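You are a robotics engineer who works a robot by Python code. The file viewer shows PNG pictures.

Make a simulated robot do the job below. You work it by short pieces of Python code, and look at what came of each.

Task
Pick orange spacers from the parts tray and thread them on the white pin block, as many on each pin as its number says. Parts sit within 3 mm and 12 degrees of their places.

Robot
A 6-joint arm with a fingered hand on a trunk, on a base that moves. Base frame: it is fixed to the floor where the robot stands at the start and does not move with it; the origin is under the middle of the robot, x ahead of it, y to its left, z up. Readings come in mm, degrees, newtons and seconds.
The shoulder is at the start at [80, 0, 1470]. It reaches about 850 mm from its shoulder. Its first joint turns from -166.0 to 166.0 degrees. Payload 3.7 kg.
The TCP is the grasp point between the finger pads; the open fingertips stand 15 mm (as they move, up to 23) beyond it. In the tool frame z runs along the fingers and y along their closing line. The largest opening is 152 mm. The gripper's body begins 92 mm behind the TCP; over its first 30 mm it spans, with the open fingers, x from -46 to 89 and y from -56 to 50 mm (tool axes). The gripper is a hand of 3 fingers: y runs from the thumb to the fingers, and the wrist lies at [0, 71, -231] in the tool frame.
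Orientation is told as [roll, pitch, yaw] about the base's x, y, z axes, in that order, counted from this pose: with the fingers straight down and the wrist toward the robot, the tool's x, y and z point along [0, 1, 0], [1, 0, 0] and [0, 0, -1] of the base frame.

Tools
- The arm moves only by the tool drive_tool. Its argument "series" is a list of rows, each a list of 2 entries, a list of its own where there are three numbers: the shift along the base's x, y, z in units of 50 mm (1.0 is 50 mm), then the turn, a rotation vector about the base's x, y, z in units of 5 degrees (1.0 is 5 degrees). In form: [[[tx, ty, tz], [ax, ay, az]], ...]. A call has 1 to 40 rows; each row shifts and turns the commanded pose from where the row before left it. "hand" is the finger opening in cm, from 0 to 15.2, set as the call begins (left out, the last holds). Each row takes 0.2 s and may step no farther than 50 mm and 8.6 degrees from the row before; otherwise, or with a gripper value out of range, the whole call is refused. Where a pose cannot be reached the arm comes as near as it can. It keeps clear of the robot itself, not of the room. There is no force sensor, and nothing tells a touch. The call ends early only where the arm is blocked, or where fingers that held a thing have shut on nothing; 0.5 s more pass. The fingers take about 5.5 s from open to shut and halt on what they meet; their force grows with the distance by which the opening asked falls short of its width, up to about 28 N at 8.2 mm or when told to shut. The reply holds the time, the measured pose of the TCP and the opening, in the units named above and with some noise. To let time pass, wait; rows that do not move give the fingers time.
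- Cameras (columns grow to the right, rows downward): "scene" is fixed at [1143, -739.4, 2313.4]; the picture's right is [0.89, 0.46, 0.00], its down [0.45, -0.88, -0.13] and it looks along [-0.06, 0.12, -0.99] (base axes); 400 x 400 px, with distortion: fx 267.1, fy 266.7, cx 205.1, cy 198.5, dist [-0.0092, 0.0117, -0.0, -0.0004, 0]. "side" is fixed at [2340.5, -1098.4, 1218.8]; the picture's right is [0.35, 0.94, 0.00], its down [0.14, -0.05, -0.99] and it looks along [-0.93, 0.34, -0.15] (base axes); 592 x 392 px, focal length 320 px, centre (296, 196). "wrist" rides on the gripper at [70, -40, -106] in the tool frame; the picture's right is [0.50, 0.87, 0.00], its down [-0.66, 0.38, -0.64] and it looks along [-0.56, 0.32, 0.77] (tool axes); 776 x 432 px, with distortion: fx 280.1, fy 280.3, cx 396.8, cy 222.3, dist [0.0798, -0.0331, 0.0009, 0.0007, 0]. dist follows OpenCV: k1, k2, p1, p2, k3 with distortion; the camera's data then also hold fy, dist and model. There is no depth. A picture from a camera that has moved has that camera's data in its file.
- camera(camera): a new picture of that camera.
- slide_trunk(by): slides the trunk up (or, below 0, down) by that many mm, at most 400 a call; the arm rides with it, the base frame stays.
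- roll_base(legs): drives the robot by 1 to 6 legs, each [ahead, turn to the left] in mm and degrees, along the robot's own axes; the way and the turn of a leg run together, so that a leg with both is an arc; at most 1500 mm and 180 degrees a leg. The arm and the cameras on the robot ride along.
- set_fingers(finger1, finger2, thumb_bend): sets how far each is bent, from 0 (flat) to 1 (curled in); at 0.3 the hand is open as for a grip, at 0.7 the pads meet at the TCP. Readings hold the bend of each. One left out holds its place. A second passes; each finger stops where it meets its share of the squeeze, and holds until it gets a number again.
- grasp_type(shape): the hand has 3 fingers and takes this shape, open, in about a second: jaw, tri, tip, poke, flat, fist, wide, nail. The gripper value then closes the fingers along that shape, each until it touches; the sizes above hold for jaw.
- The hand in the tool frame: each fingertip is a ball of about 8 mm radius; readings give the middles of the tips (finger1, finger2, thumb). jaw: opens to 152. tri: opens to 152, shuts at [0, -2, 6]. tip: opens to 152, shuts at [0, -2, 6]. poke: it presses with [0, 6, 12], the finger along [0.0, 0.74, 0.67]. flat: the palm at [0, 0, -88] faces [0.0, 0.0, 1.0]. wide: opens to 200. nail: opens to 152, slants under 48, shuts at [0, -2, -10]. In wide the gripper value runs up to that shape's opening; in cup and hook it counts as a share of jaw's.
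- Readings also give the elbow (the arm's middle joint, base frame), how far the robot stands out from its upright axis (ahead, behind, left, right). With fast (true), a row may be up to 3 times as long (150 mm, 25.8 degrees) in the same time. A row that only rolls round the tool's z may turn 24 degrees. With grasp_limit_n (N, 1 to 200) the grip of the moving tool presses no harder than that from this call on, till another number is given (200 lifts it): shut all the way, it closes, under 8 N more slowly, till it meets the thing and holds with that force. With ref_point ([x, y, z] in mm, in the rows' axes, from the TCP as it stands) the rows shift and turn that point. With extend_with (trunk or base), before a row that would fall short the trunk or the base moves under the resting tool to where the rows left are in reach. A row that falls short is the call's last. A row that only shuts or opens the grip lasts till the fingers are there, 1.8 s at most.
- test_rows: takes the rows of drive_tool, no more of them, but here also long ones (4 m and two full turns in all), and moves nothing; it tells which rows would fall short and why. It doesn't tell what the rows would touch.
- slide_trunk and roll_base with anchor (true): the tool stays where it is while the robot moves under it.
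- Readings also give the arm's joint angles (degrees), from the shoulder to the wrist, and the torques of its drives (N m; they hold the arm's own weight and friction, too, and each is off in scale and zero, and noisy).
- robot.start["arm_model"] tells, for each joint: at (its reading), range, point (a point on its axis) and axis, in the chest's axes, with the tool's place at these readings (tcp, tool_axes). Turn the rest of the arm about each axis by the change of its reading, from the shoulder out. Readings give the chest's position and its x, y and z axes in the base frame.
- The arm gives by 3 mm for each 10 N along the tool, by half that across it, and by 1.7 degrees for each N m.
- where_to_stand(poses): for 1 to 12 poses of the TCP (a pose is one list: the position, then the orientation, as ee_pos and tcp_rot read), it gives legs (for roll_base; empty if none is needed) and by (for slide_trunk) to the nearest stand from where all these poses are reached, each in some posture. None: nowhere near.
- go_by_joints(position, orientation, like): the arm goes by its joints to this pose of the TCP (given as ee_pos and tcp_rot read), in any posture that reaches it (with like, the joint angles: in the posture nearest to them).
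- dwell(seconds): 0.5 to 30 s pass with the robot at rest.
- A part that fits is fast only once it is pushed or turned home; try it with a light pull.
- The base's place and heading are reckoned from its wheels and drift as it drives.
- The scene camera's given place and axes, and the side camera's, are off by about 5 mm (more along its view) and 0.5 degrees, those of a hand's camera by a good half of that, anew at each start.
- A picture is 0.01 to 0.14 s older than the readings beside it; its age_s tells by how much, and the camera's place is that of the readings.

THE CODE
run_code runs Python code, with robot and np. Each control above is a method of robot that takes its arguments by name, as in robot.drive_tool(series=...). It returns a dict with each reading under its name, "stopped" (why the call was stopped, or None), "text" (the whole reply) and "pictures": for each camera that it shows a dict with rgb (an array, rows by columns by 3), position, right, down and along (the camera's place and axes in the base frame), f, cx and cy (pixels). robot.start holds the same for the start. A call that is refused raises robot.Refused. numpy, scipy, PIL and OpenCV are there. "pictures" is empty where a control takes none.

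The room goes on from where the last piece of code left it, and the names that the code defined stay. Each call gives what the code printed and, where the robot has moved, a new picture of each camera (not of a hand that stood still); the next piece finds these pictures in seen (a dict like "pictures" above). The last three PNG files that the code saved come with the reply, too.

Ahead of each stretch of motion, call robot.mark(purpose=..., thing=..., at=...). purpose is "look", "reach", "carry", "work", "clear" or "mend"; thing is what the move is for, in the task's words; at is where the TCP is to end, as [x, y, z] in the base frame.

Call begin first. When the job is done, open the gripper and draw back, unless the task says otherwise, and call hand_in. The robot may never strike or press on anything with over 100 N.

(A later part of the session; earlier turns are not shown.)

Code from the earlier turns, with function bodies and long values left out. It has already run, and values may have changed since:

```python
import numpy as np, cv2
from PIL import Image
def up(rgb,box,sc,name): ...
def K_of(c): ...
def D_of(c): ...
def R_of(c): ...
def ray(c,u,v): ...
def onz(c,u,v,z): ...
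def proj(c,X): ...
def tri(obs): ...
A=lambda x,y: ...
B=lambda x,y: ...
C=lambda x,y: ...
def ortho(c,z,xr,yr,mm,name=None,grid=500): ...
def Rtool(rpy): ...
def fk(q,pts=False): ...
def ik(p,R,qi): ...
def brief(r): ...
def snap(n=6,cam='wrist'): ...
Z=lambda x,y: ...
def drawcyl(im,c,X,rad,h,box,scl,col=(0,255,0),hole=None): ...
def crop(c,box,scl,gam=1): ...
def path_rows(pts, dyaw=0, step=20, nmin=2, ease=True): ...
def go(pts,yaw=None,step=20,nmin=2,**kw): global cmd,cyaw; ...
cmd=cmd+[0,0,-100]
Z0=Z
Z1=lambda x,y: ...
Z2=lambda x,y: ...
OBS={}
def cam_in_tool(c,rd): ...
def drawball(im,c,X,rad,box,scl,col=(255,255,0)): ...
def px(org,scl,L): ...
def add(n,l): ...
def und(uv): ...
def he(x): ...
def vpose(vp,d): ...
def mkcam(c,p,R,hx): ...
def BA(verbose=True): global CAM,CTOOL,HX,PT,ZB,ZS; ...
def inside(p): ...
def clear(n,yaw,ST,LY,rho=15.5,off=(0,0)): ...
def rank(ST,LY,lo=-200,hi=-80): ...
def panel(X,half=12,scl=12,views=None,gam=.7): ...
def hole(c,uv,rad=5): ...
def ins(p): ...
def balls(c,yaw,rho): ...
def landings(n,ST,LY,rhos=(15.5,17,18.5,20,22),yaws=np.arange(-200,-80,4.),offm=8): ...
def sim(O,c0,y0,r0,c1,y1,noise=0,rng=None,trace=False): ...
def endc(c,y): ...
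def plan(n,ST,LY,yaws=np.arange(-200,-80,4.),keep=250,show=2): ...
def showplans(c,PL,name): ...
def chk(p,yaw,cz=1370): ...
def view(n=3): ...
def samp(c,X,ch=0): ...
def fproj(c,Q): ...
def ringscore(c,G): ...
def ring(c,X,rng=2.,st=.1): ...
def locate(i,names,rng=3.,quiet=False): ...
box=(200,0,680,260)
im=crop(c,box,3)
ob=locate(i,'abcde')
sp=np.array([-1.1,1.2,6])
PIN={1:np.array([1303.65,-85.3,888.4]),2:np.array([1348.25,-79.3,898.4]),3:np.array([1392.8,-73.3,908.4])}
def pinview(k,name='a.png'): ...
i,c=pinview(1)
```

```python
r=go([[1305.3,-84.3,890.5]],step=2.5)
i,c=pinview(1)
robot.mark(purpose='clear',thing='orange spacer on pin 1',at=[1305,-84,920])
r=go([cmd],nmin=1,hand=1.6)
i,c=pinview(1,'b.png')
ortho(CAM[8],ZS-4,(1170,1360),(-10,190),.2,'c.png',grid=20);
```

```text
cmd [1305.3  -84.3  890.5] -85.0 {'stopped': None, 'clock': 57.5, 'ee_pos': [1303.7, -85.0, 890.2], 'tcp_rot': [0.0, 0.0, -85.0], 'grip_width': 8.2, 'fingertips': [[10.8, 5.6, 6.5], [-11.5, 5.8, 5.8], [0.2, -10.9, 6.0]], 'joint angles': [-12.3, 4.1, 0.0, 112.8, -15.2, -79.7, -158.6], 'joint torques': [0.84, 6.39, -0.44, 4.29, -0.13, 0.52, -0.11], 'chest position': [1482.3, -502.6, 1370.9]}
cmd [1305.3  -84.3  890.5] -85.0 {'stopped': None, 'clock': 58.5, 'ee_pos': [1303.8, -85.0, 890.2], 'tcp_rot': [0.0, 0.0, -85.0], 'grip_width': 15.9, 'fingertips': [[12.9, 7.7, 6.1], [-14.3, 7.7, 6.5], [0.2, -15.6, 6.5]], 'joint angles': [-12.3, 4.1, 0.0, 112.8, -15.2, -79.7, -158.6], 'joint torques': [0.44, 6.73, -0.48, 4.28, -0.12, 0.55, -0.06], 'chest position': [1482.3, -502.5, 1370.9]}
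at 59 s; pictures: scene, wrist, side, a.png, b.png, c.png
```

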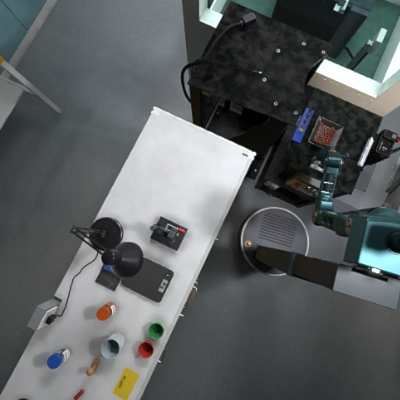

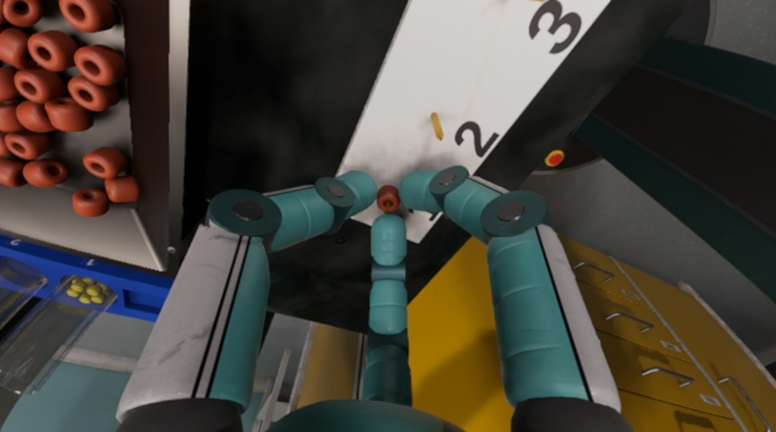

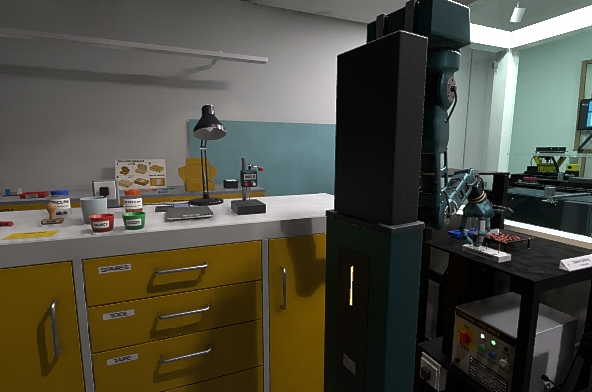

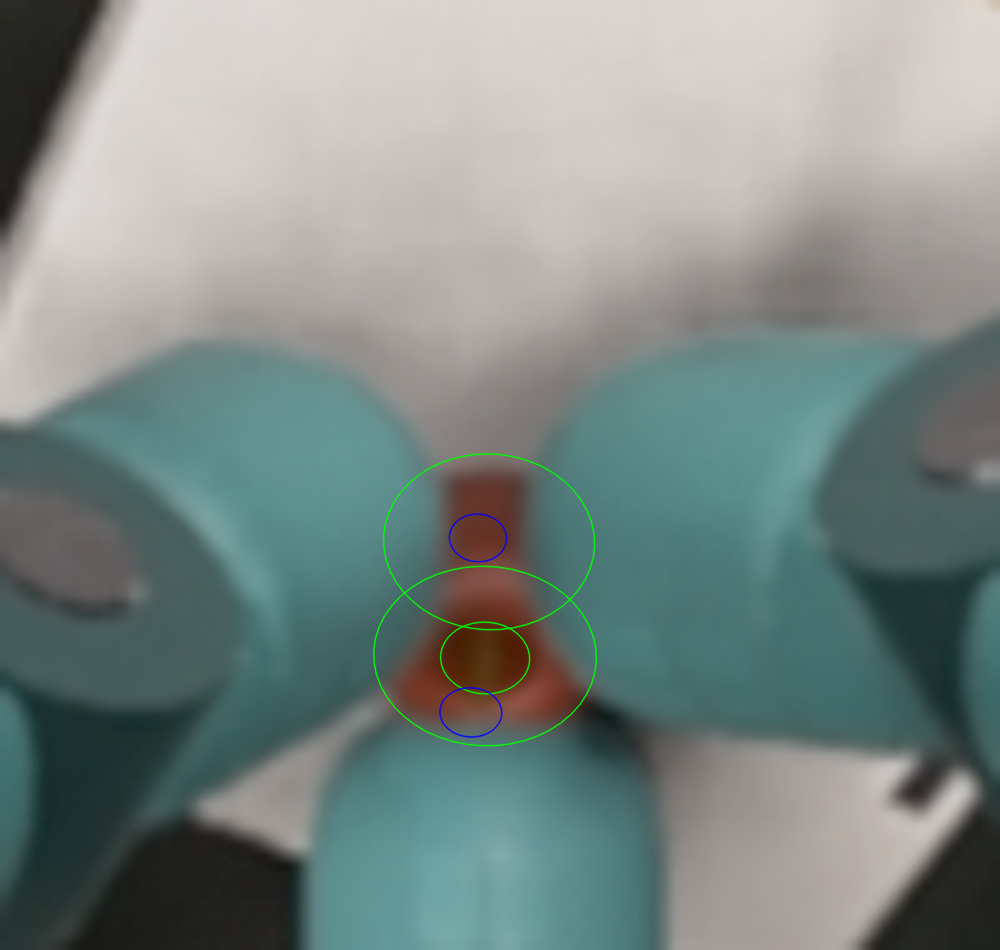

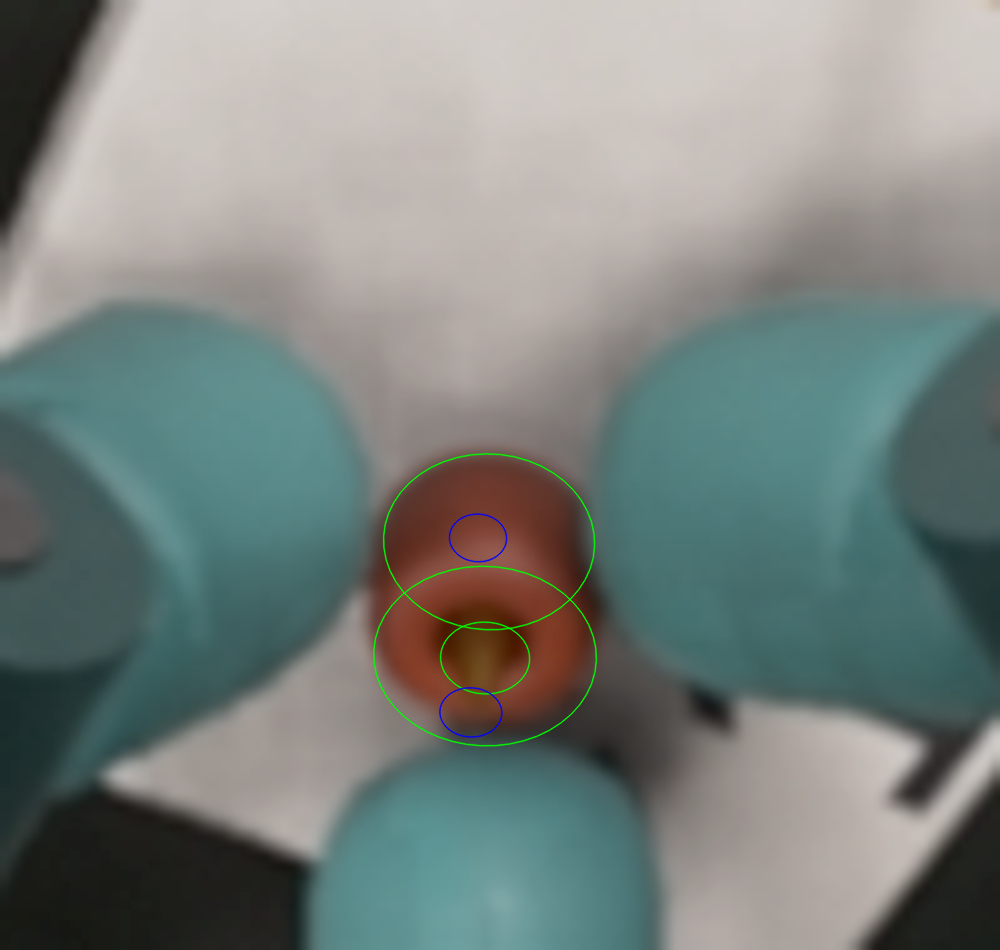

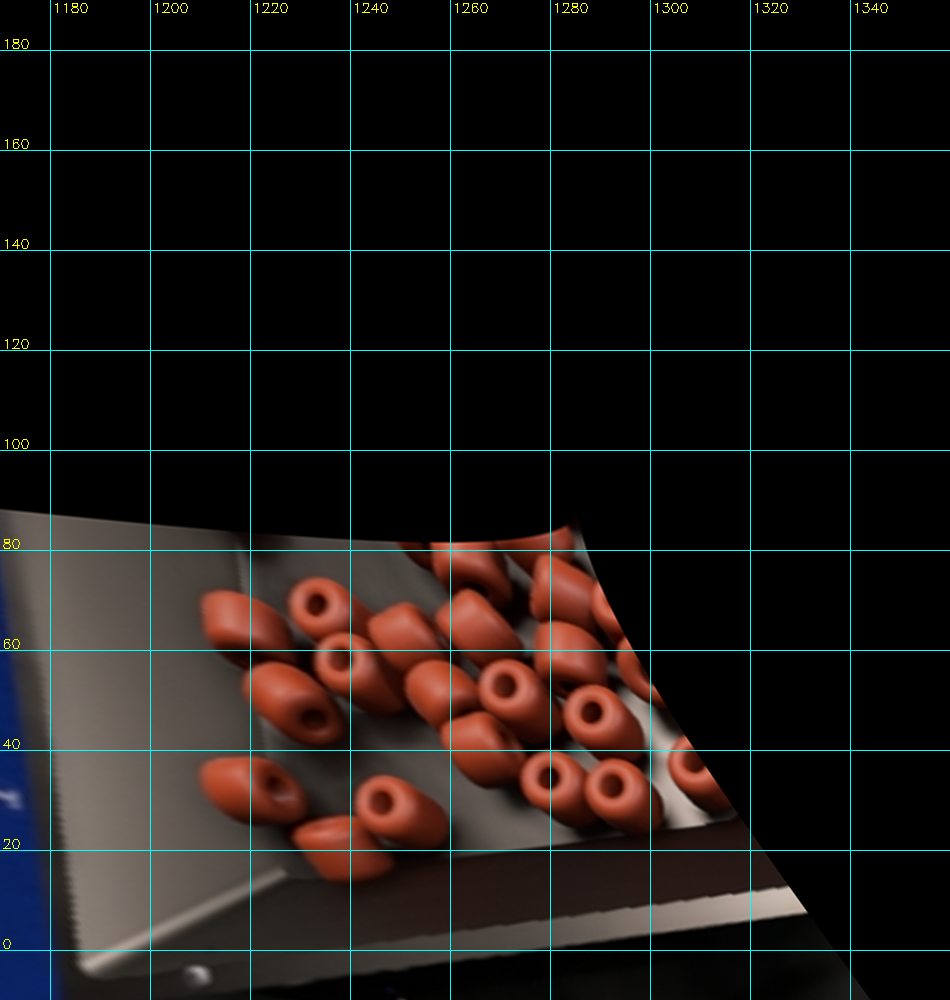

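```python
for n,j,g in(('k',8,(1236.5,66)),('l',8,(1241.5,55)),('o',8,(1250,27)),('n',7,(1250,94))):
    X,q=ring(CAM[j],np.r_[g,ZS],3,.15);print(n,X,q,PT[n]);PT[n]=X
ortho(CAM[7],ZS-4,(1170,1360),(-10,190),.17,'a.png',grid=20);
```

```text
k [1237.4    65.85  885.16] 9.134141 [1238.81   70.11  885.08]
l [1242.17   55.34  885.16] 8.287304 [1241.91   58.3   885.17]
o [1250.08   27.41  885.16] 8.282671 [1250.28   27.35  885.23]
n [1250.36   94.39  885.16] 8.590681 [1250.41   94.33  885.16]
at 59 s; pictures: a.png
```

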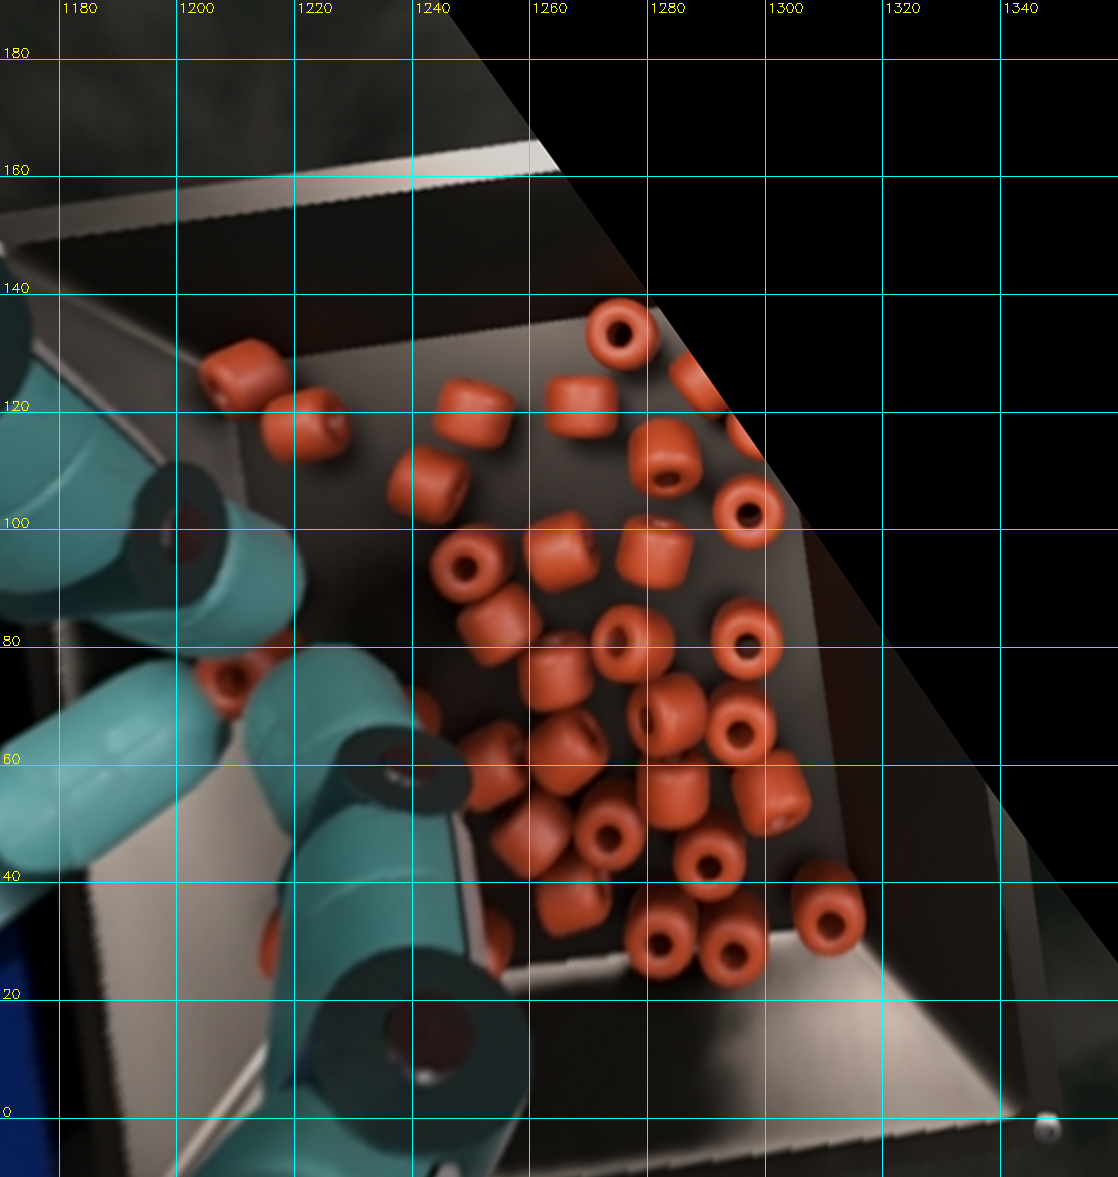

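```python
LY=np.array([(1290,126.5),(1268.8,121),(1250.6,119.8),(1283,112.2),(1243,107.6),(1265.5,96.2),(1281.4,96.2),(1220,87.5),(1222,117.8),(1211.5,125.6),(1254.8,83.8),(1264.6,75.8),(1277.6,80.5),(1283.3,68.5),(1266.5,62.4),(1253,61),(1284.5,56),(1301.3,55.3),(1260.3,49),(1267.5,38.2),(1229,48.6),(1220.3,62.8),(1221.5,31.2),(1239.4,19.2)])
ST={n:PT[n][:2].copy() for n in 'abcdefghijklno'}
FL=np.array([(1223.5,17.5),(1316.5,30.5),(1301,141),(1207.5,128.)])
WN=[]
for k in range(4):
    e=FL[(k+1)%4]-FL[k];e=e/np.linalg.norm(e);WN.append([-e[1],e[0]])
WN=np.array(WN);WD=(WN*FL).sum(1)
def drawplans(PL,name):
    ims=[];f=lambda p:(int((p[0]-1190)/.3),int((160-p[1])/.3))
    for p in PL:
        im=np.full((533,466,3),60,np.uint8);cv2.polylines(im,[np.array([f(q) for q in FL])],True,(200,200,200),1)
        for q in LY: cv2.circle(im,f(q),20,(170,80,50),-1)
        for n,q in ST.items(): cv2.circle(im,f(q),20,(255,140,60) if n!=p['n'] else (255,255,255),-1);cv2.putText(im,n,(f(q)[0]-6,f(q)[1]+6),0,.7,(0,0,0),2)
        for b in balls(p['c0'],p['yaw'],p['rho']): cv2.circle(im,f(b),27,(0,255,255),1,cv2.LINE_AA)
        ims.append(im)
    while len(ims)<6: ims.append(ims[0]*0)
    Image.fromarray(np.vstack([np.hstack(ims[:3]),np.hstack(ims[3:6])])).save(name)
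def replan():
    PL=sorted(sum([plan(n,ST,LY,yaws=np.arange(-172,-69,4.),show=1) for n in ST],[]),key=lambda p:p['cost'])
    for p in PL[:9]: print(' '.join('%s=%s'%kv for kv in p.items()))
    drawplans(PL[:6],'p.png');return PL
PL=replan()
```

```text
n=n cost=1.75 c0=[1244.36   94.39] yaw=-140.0 rho=22.0 move=[0. 0.] ov=-1.6 wall=0.0 trap=33 dT=5.6 dS=18
n=l cost=4.24 c0=[1238.17   56.34] yaw=-108.0 rho=20.0 move=[0. 0.] ov=-3.6 wall=1.2 trap=32 dT=3.9 dS=30
n=k cost=4.33 c0=[1238.4    63.85] yaw=-148.0 rho=18.5 move=[0. 0.] ov=-4.4 wall=0.0 trap=30 dT=1.7 dS=41
n=f cost=5.61 c0=[1291.81   71.14] yaw=-84.0 rho=20.0 move=[0. 0.] ov=-4.8 wall=0.3 trap=34 dT=5.4 dS=58
n=j cost=5.67 c0=[1273.77  128.07] yaw=-152.0 rho=18.5 move=[ 0.22 -1.6 ] ov=-4.1 wall=2.9 trap=30 dT=6.5 dS=29
n=o cost=5.92 c0=[1249.08   33.41] yaw=-96.0 rho=18.5 move=[0. 0.] ov=-4.9 wall=1.6 trap=90 dT=6.0 dS=35
n=d cost=6.03 c0=[1289.71   44.98] yaw=-96.0 rho=15.5 move=[0. 0.] ov=-6.2 wall=0.0 trap=90 dT=1.0 dS=60
n=h cost=6.63 c0=[1297.22  104.13] yaw=-120.0 rho=22.0 move=[-1.42 -0.2 ] ov=-4.2 wall=3.9 trap=32 dT=1.6 dS=34
n=g cost=6.65 c0=[1291.     79.57] yaw=-88.0 rho=18.5 move=[0. 0.] ov=-6.2 wall=0.0 trap=33 dT=6.1 dS=54
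at 59 s; pictures: p.png
```

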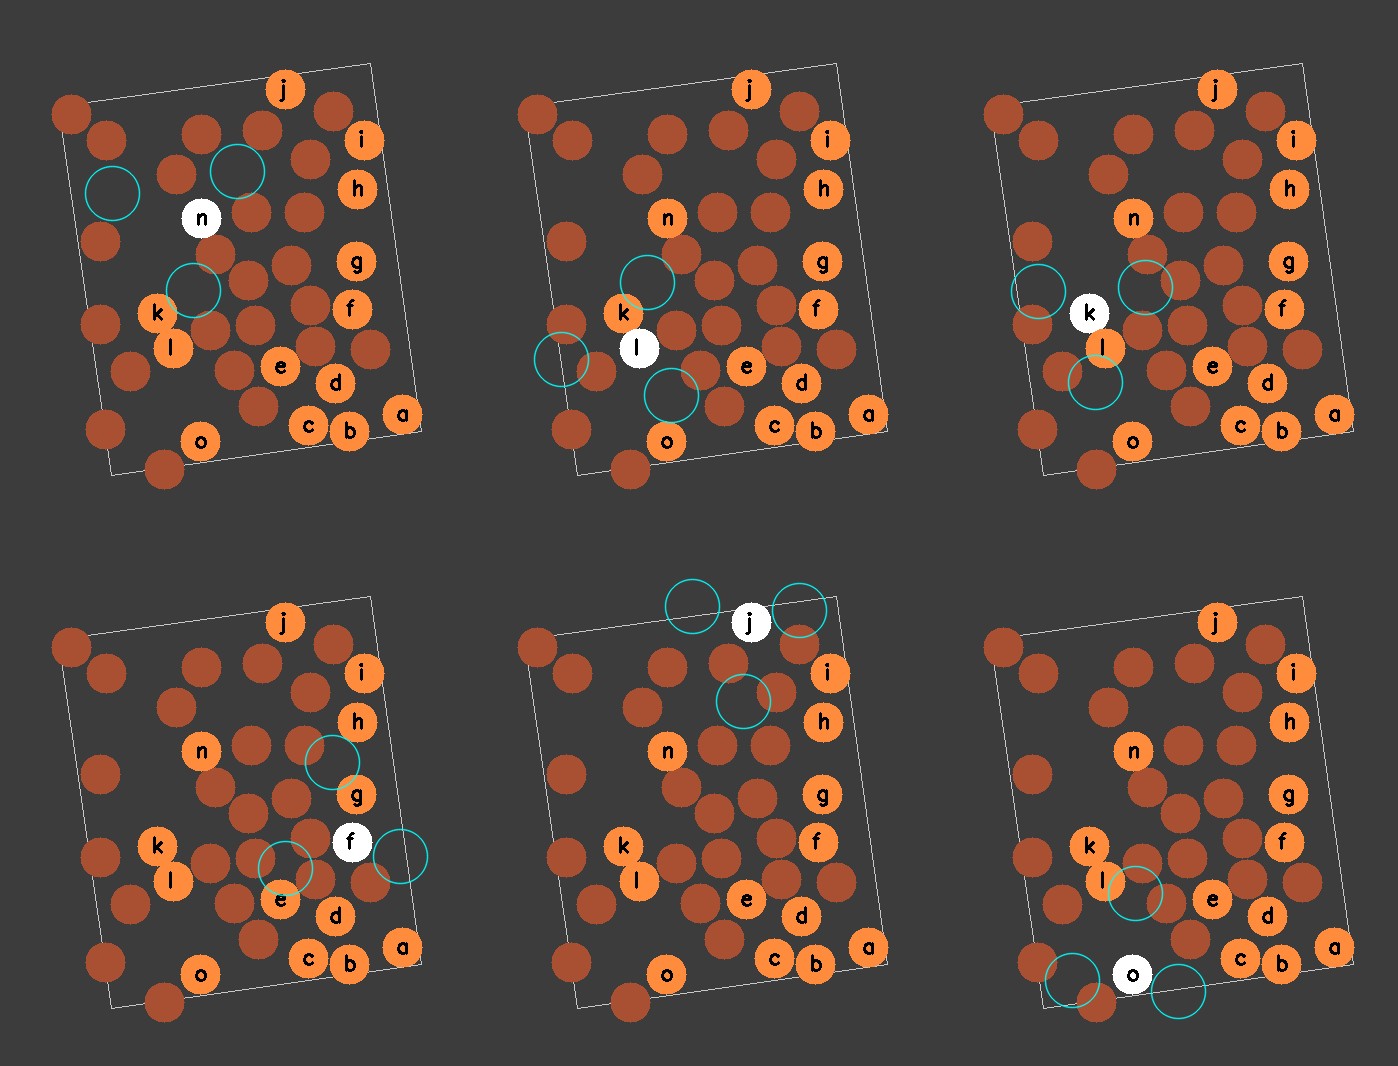

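```python
for nm,ang,sg,pts in(('thumb',-90,1,[(320.1,186.4),(235.5,207)]),('f1',30,-1,[(455.1,174.5),(519.5,209)])):
    er=np.array([np.cos(np.radians(ang)),np.sin(np.radians(ang)),0]);nn=sg*np.array([-er[1],er[0],0])
    for wd in(8.5,10):
        out=[]
        for uv in pts:
            o,d=ray(CTOOL,*uv);X=o+d*(wd-o@nn)/(d@nn);out.append((round(X@er,1),round(X[2],1)))
        print(nm,wd,np.array(out).tolist())
```

```text
thumb 8.5 [[32.5, -16.2], [51.4, -41.6]]
thumb 10 [[32.6, -18.3], [51.0, -43.1]]
f1 8.5 [[36.3, -10.9], [50.2, -42.0]]
f1 10 [[36.5, -13.3], [50.1, -43.6]]
at 59 s; pictures: none, as the robot has not moved
```

```python
KB=np.array([1.27,1.27,1.11])
def fdist(X,F,yaw):
    # X (B,n,2) F (B,3,2) -> vector, stretched distance (B,n,3)
    a=np.radians(yaw[:,None]+np.array([60,-60,180]));er=np.stack([np.cos(a),np.sin(a)],-1)
    d=X[:,:,None]-F[:,None];sx=np.maximum(0,(d*er[:,None]).sum(-1))
    d=d-(sx*(1-1/KB))[...,None]*er[:,None]
    return d,np.linalg.norm(d,axis=-1)
def sim(O,c0,y0,r0,c1,y1):
    Bn=len(c0);X=np.repeat(O[None],Bn,0);X0=X.copy();n=X.shape[1];eye=np.eye(n)*99;trap=np.full(Bn,90.)
    steps=[(0,e) for e in np.linspace(8,14.3,7)]+[(t,14.3) for t in np.linspace(0,1,13)[1:]]
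    for t,Re in steps:
        y=y0+(y1-y0)*t;F=balls(c0+(c1-c0)*t,y,r0+(14.3-r0)*t)
        for it in range(3):
            d=X[:,:,None]-X[:,None];L=np.linalg.norm(d,axis=-1)+eye
            X+=(d/L[...,None]*np.maximum(0,11.5-L)[...,None]*.5).sum(2)
            d,Lf=fdist(X,F,y);X+=(d/Lf[...,None]*np.maximum(0,Re-Lf)[...,None]).sum(2)
        if t>0:
            dT=X[:,1:]-X[:,:1];LT=np.linalg.norm(dT,axis=-1);cs=-(d[:,1:]/Lf[:,1:,:,None]*(dT/LT[...,None])[:,:,None]).sum(-1)
            ang=np.where((Lf[:,1:]<Re+.05)&(LT[...,None]<12.0),np.degrees(np.arccos(np.clip(cs,-1,1)))/2,90);trap=np.minimum(trap,ang.min((1,2)))
    return np.linalg.norm(X[:,0]-c1,axis=1),trap,np.linalg.norm(X-X0,axis=-1),X
def plan(n,ST,LY,yaws,keep=400,show=2,rhos=(16.2,18,20,22),offm=7):
    O=np.vstack([ST[n]]+[LY]+[v for k,v in ST.items() if k!=n]);st=np.arange(len(O))>len(LY);m=np.linalg.norm(O-ST[n],axis=1)<44;O=O[m];st=st[m]
    g=np.array(np.meshgrid(np.arange(-offm,offm+.1,1.),np.arange(-offm,offm+.1,1.),yaws,rhos)).reshape(4,-1).T;g=g[np.hypot(g[:,0],g[:,1])<=offm]
    F=balls(ST[n]+g[:,:2],g[:,2],g[:,3]);_,L=fdist(O[None],F,g[:,2]);L=L.min(2)-14.3
    dt=L[:,0];do=L[:,1:].min(1);ds=np.where(st,L,9).min(1);wl=np.maximum(0,(2.3-ins(F)).max(1))*.56
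    pre=np.maximum(0,-do-2.5)+.3*np.maximum(0,-ds-2)+.7*wl+.15*(g[:,3]-16.2)+.12*np.hypot(g[:,0],g[:,1])+np.where(dt>0.3,0,99)+np.where(wl<4.5,0,99)
    j=np.argsort(pre)[:keep];j=j[pre[j]<50]
    if not len(j): return []
    g=g[j];c0=ST[n]+g[:,:2];c1=endc(c0,g[:,2]);e,trap,disp,X=sim(O,c0,g[:,2],g[:,3],c1,g[:,2])
    cost=pre[j]+np.maximum(0,36-trap)*.2+.02*disp.sum(1)+np.where(e<.8,0,20)
    return [dict(n=n,cost=round(cost[k],2),c0=c0[k],yaw=g[k,2],rho=g[k,3],move=c1[k]-c0[k],ov=round(do[j][k],1),ovS=round(ds[j][k],1),wall=round(wl[j][k],1),trap=round(trap[k]),dT=round(float(disp[k,0]),1),dS=round(float(disp[k].sum()))) for k in np.argsort(cost)[:show]]
PL=replan()
```

```text
n=n cost=1.78 c0=[1244.36   95.39] yaw=-144.0 rho=20.0 move=[0. 0.] ov=-2.5 ovS=-2.2 wall=0.0 trap=43 dT=5.6 dS=20
n=l cost=4.05 c0=[1239.17   55.34] yaw=-112.0 rho=20.0 move=[0. 0.] ov=-4.0 ovS=-3.3 wall=0.8 trap=37 dT=2.7 dS=34
n=k cost=4.69 c0=[1237.4    64.85] yaw=-148.0 rho=18.0 move=[0. 0.] ov=-5.1 ovS=-4.9 wall=0.0 trap=37 dT=0.9 dS=42
n=j cost=6.09 c0=[1273.77  130.07] yaw=-152.0 rho=18.0 move=[ 0.5  -3.56] ov=-4.4 ovS=8.5 wall=3.8 trap=35 dT=6.4 dS=29
n=o cost=6.46 c0=[1250.08   33.41] yaw=-96.0 rho=18.0 move=[0. 0.] ov=-5.6 ovS=-3.8 wall=1.5 trap=90 dT=5.8 dS=36
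n=h cost=7.2 c0=[1297.22  103.13] yaw=-124.0 rho=22.0 move=[-2.04 -0.29] ov=-4.3 ovS=-4.3 wall=4.5 trap=43 dT=1.7 dS=37
n=g cost=7.3 c0=[1299.     79.57] yaw=-108.0 rho=16.2 move=[0. 0.] ov=-7.9 ovS=-4.0 wall=0.5 trap=90 dT=2.8 dS=33
n=e cost=7.47 c0=[1272.1    48.96] yaw=-96.0 rho=16.2 move=[0. 0.] ov=-7.0 ovS=-6.7 wall=0.0 trap=43 dT=2.2 dS=63
n=f cost=7.47 c0=[1298.81   68.14] yaw=-112.0 rho=22.0 move=[0. 0.] ov=-7.1 ovS=-2.1 wall=0.6 trap=36 dT=3.2 dS=55
at 59 s; pictures: p.png
```

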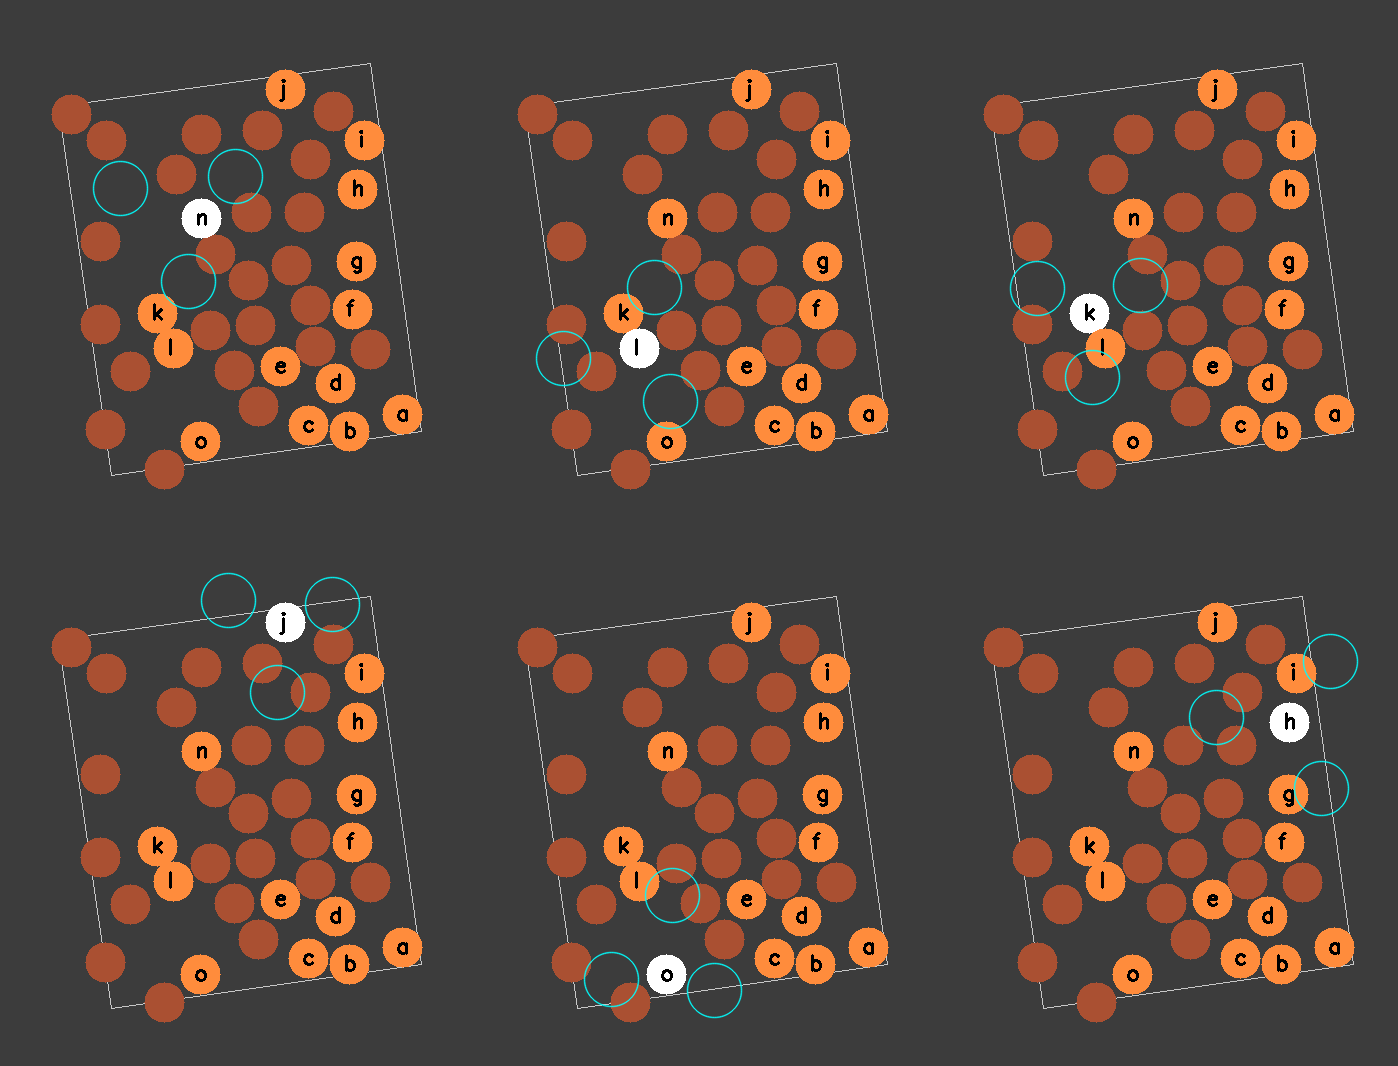

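```python
print(chk([1245,95,890],-144))
robot.mark(purpose='reach',thing='orange spacer in the parts tray',at=[1245,95,890.5])
r=go([[1305,-84,915],[1297,-60,926],[1251,78,922],[1244.8,95.4,905]],yaw=-144,hand=2.3,step=18)
def trayview(n,refs,name='a.png'):
    i=view();locate(i,refs);c=CAM[i]
    X,q=ring(c,PT[n],3,.15);print(n,X,round(q,1),'in tool',c['Rt'].T@(X-c['tcp']))
    box=(270,90,510,270);im=crop(c,box,5,.8);drawcyl(im,c,X,5.5,10,box,5,hole=2.2);Image.fromarray(im).save(name);return i,c,X
i,c,X=trayview('n','abcdefghij')
```

```text
(array([-12.92,  55.14,   0.  ,  24.15, -40.82, -77.65, -87.97]), np.float64(3.240198897822731e-12))
cmd [1244.8   95.4  905. ] -144.0 {'stopped': None, 'clock': 61.6, 'ee_pos': [1243.5, 95.6, 902.9], 'tcp_rot': [0.2, 0.3, -144.3], 'grip_width': 23.8, 'fingertips': [[17.3, 10.3, 5.4], [-16.9, 10.1, 5.9], [-1.2, -20.2, 6.5]], 'joint angles': [-13.3, 53.7, 0.0, 30.3, -40.5, -81.6, -90.9], 'joint torques': [0.16, 14.72, -0.39, 4.05, -0.47, -0.04, -0.13], 'chest position': [1482.0, -502.2, 1370.9]}
tcp [1244.92   94.84  905.24] dev [ 0.12 -0.56  0.24 -0.14  0.02 -0.02] {'b': 0.2, 'c': 0.0, 'd': 0.1, 'e': 0.3, 'f': 0.2, 'g': 0.1, 'h': 0.1, 'i': 0.2, 'j': 0.0}
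n [1250.27   94.3   885.16] 9.4 in tool [ 3.54 -4.05 20.09]
at 62 s; pictures: scene, wrist, side, a.png
```

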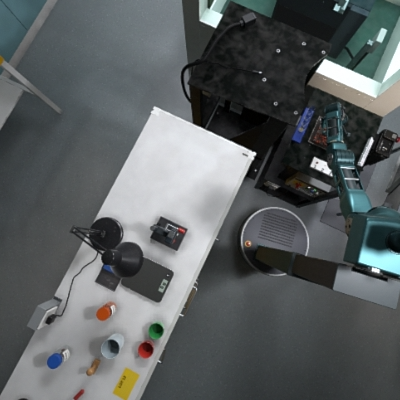

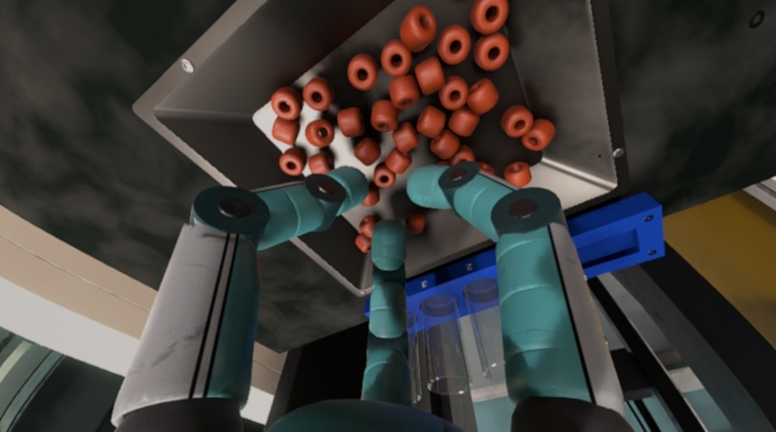

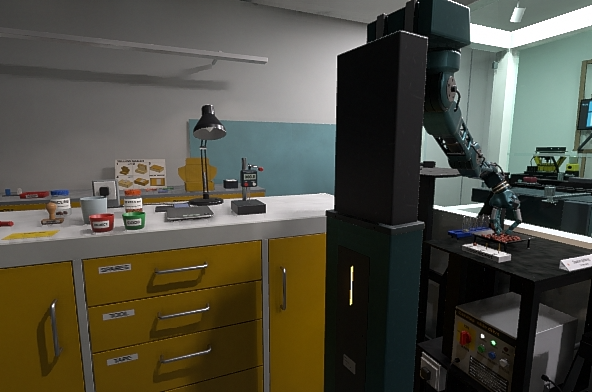

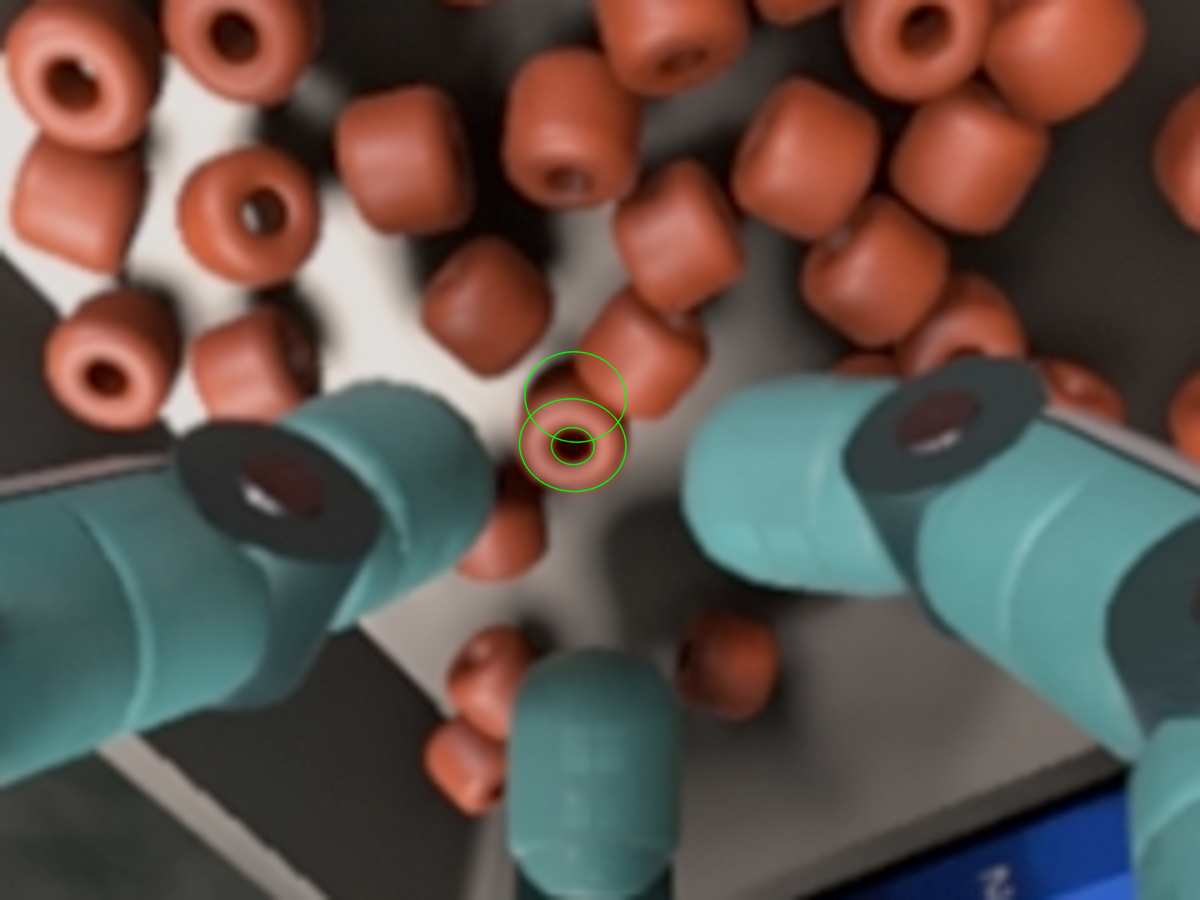

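```python
r=go([[1244.8,95.8,894],[1246.5,95.4,889.6]],step=2.5)
i,c,X=trayview('n','abcdefghij')
```

```text
cmd [1246.5   95.4  889.6] -144.0 {'stopped': None, 'clock': 63.2, 'ee_pos': [1246.5, 97.0, 889.3], 'tcp_rot': [0.0, 0.3, -144.1], 'grip_width': 23.9, 'fingertips': [[17.3, 10.3, 5.4], [-16.9, 10.1, 5.9], [-1.2, -20.2, 6.5]], 'joint angles': [-13.1, 56.8, 0.0, 20.1, -41.5, -76.0, -86.3], 'joint torques': [1.25, 13.1, -0.23, 3.15, -0.37, -0.13, -0.12], 'chest position': [1480.1, -504.0, 1368.9]}
tcp [1246.63   94.69  890.79] dev [ 0.13 -0.71  1.19 -0.06 -0.03  0.11] {'b': 0.2, 'c': 0.1, 'd': 0.2, 'e': 0.3, 'f': 0.2, 'g': 0.2, 'h': 0.2, 'i': 0.1, 'j': 0.1}
n [1250.31   94.26  885.16] 8.8 in tool [ 2.5  -2.72  5.63]
at 63 s; pictures: scene, wrist, side, a.png
```

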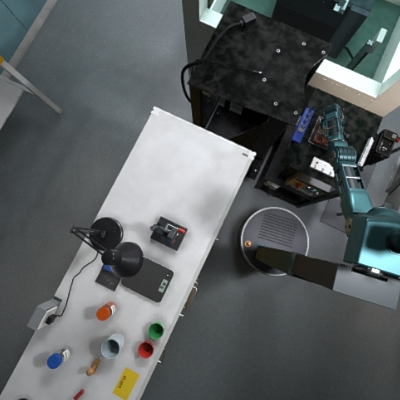

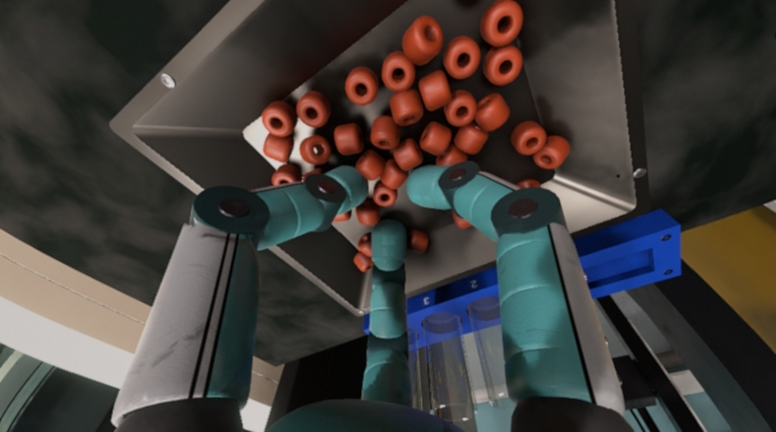

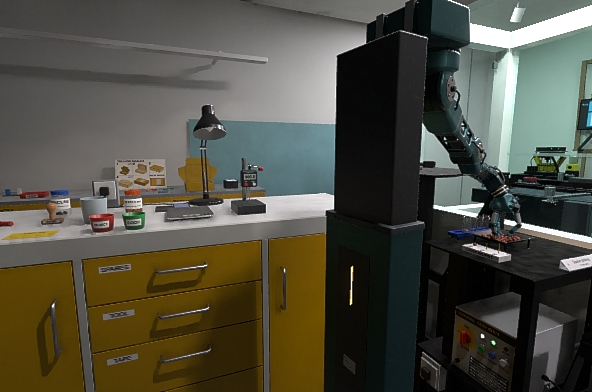

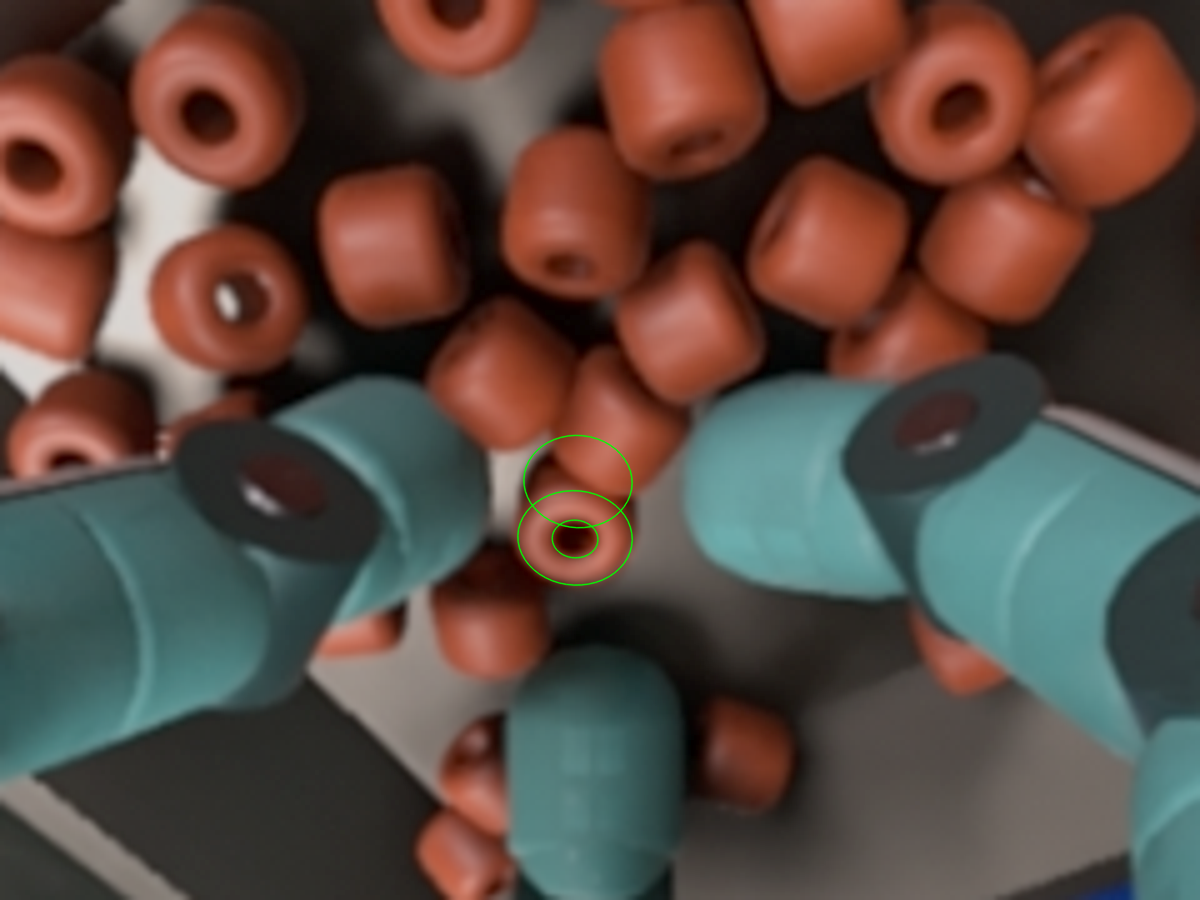

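```python
r=go([cmd+[0,0,.3]],nmin=1,hand=0,grasp_limit_n=5)
def heldview(refs,name='a.png',z=6):
    i=view()
    if refs: locate(i,refs)
    c=CAM[i];ct=mkcam(c,np.zeros(3),np.eye(3),HX)
    X,q=ring(ct,np.array([-1,1,z]),3,.1);print('bore in tool',X,round(q,1))
    box=(330,145,450,255);im=crop(c,box,9,.8);drawcyl(im,ct,X,5.5,-10,box,9,hole=2.2);Image.fromarray(im).save(name);return i,c,X
i,c,X=heldview('abcdefghij')
```

```text
cmd [1246.5   95.4  889.9] -144.0 {'stopped': None, 'clock': 64.7, 'ee_pos': [1247.0, 97.0, 889.2], 'tcp_rot': [0.1, 0.3, -144.1], 'grip_width': 9.8, 'fingertips': [[11.6, 7.3, 6.5], [-7.3, 4.3, 4.8], [0.1, -12.7, 6.1]], 'joint angles': [-13.1, 57.0, 0.0, 19.6, -41.6, -75.9, -86.1], 'joint torques': [0.32, 13.63, -0.61, 2.9, -0.31, 0.0, -0.06], 'chest position': [1480.3, -503.6, 1368.8]}
tcp [1247.2    94.73  890.71] dev [ 0.7  -0.67  0.81 -0.08 -0.02  0.06] {'b': 0.2, 'c': 0.1, 'd': 0.1, 'e': 0.2, 'f': 0.1, 'g': 0.1, 'h': 0.1, 'i': 0.1, 'j': 0.0}
bore in tool [ 1.99 -0.84  6.  ] 7.5
at 65 s; pictures: scene, wrist, side, a.png
```

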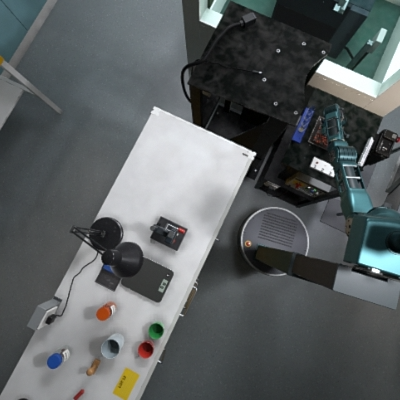

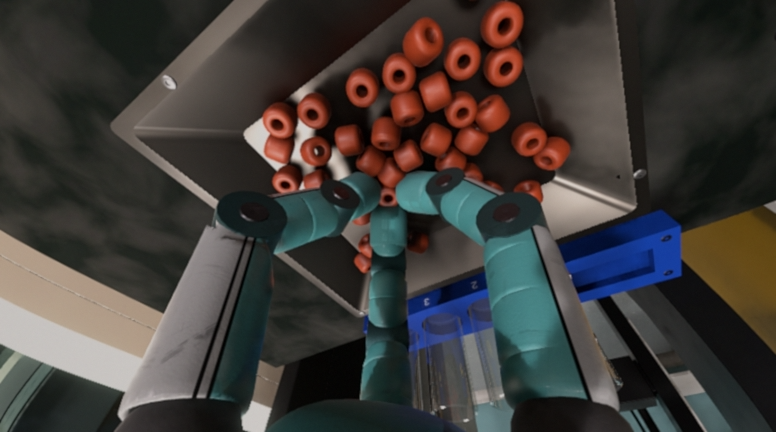

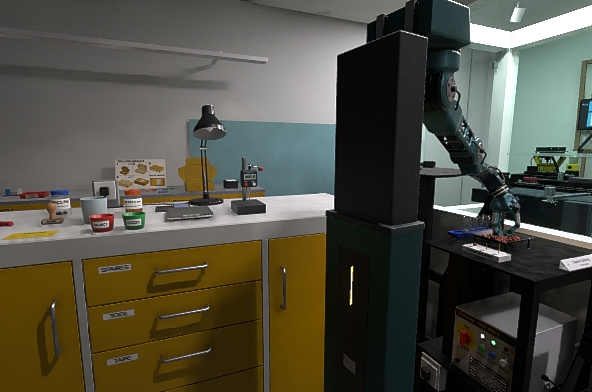

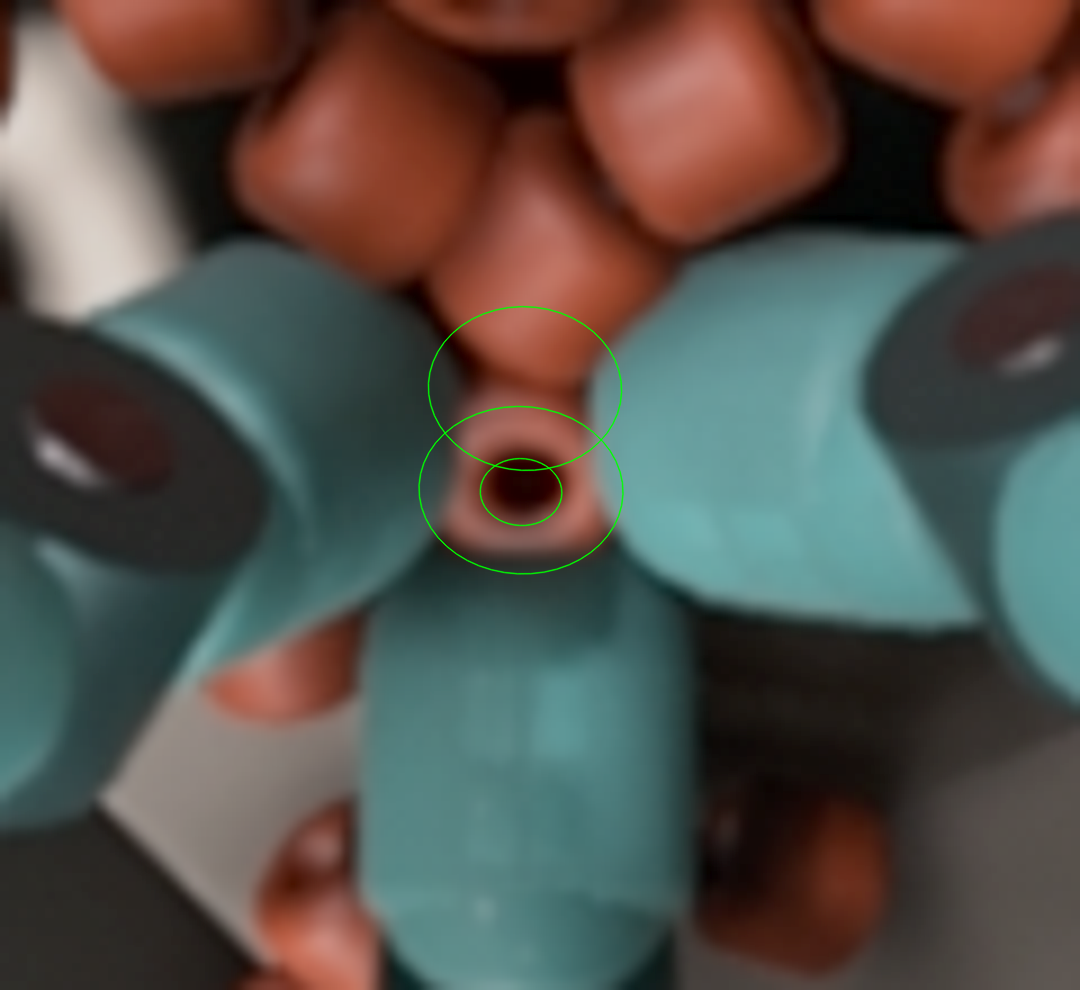

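```python
robot.mark(purpose='carry',thing='orange spacer to pin 2',at=[1346,-79,890.5])
r=go([cmd+[0,0,24]],step=6)
i,c,X=heldview('abcdefghij');iL=i
ortho(c,ZS-4,(1170,1360),(-10,190),.17,'b.png',grid=20);
```

```text
cmd [1246.5   95.4  913.9] -144.0 {'stopped': None, 'clock': 66.0, 'ee_pos': [1245.2, 96.3, 913.0], 'tcp_rot': [0.2, 0.2, -144.1], 'grip_width': 9.8, 'fingertips': [[11.6, 7.3, 6.5], [-7.3, 4.3, 4.8], [0.1, -12.7, 6.1]], 'joint angles': [-13.1, 52.8, 0.0, 34.0, -40.3, -83.6, -92.9], 'joint torques': [0.33, 14.9, -0.4, 3.69, -0.46, 0.03, -0.07], 'chest position': [1482.0, -501.4, 1370.2]}
tcp [1246.21   95.53  913.91] dev [-0.29  0.13  0.01 -0.05  0.03  0.07] {'b': 0.2, 'c': 0.1, 'd': 0.2, 'e': 0.4, 'f': 0.2, 'g': 0.1, 'h': 0.0, 'i': 0.2, 'j': 0.0}
bore in tool [ 2.   -0.95  6.  ] 7.1
at 66 s; pictures: scene, wrist, side, a.png, b.png
```

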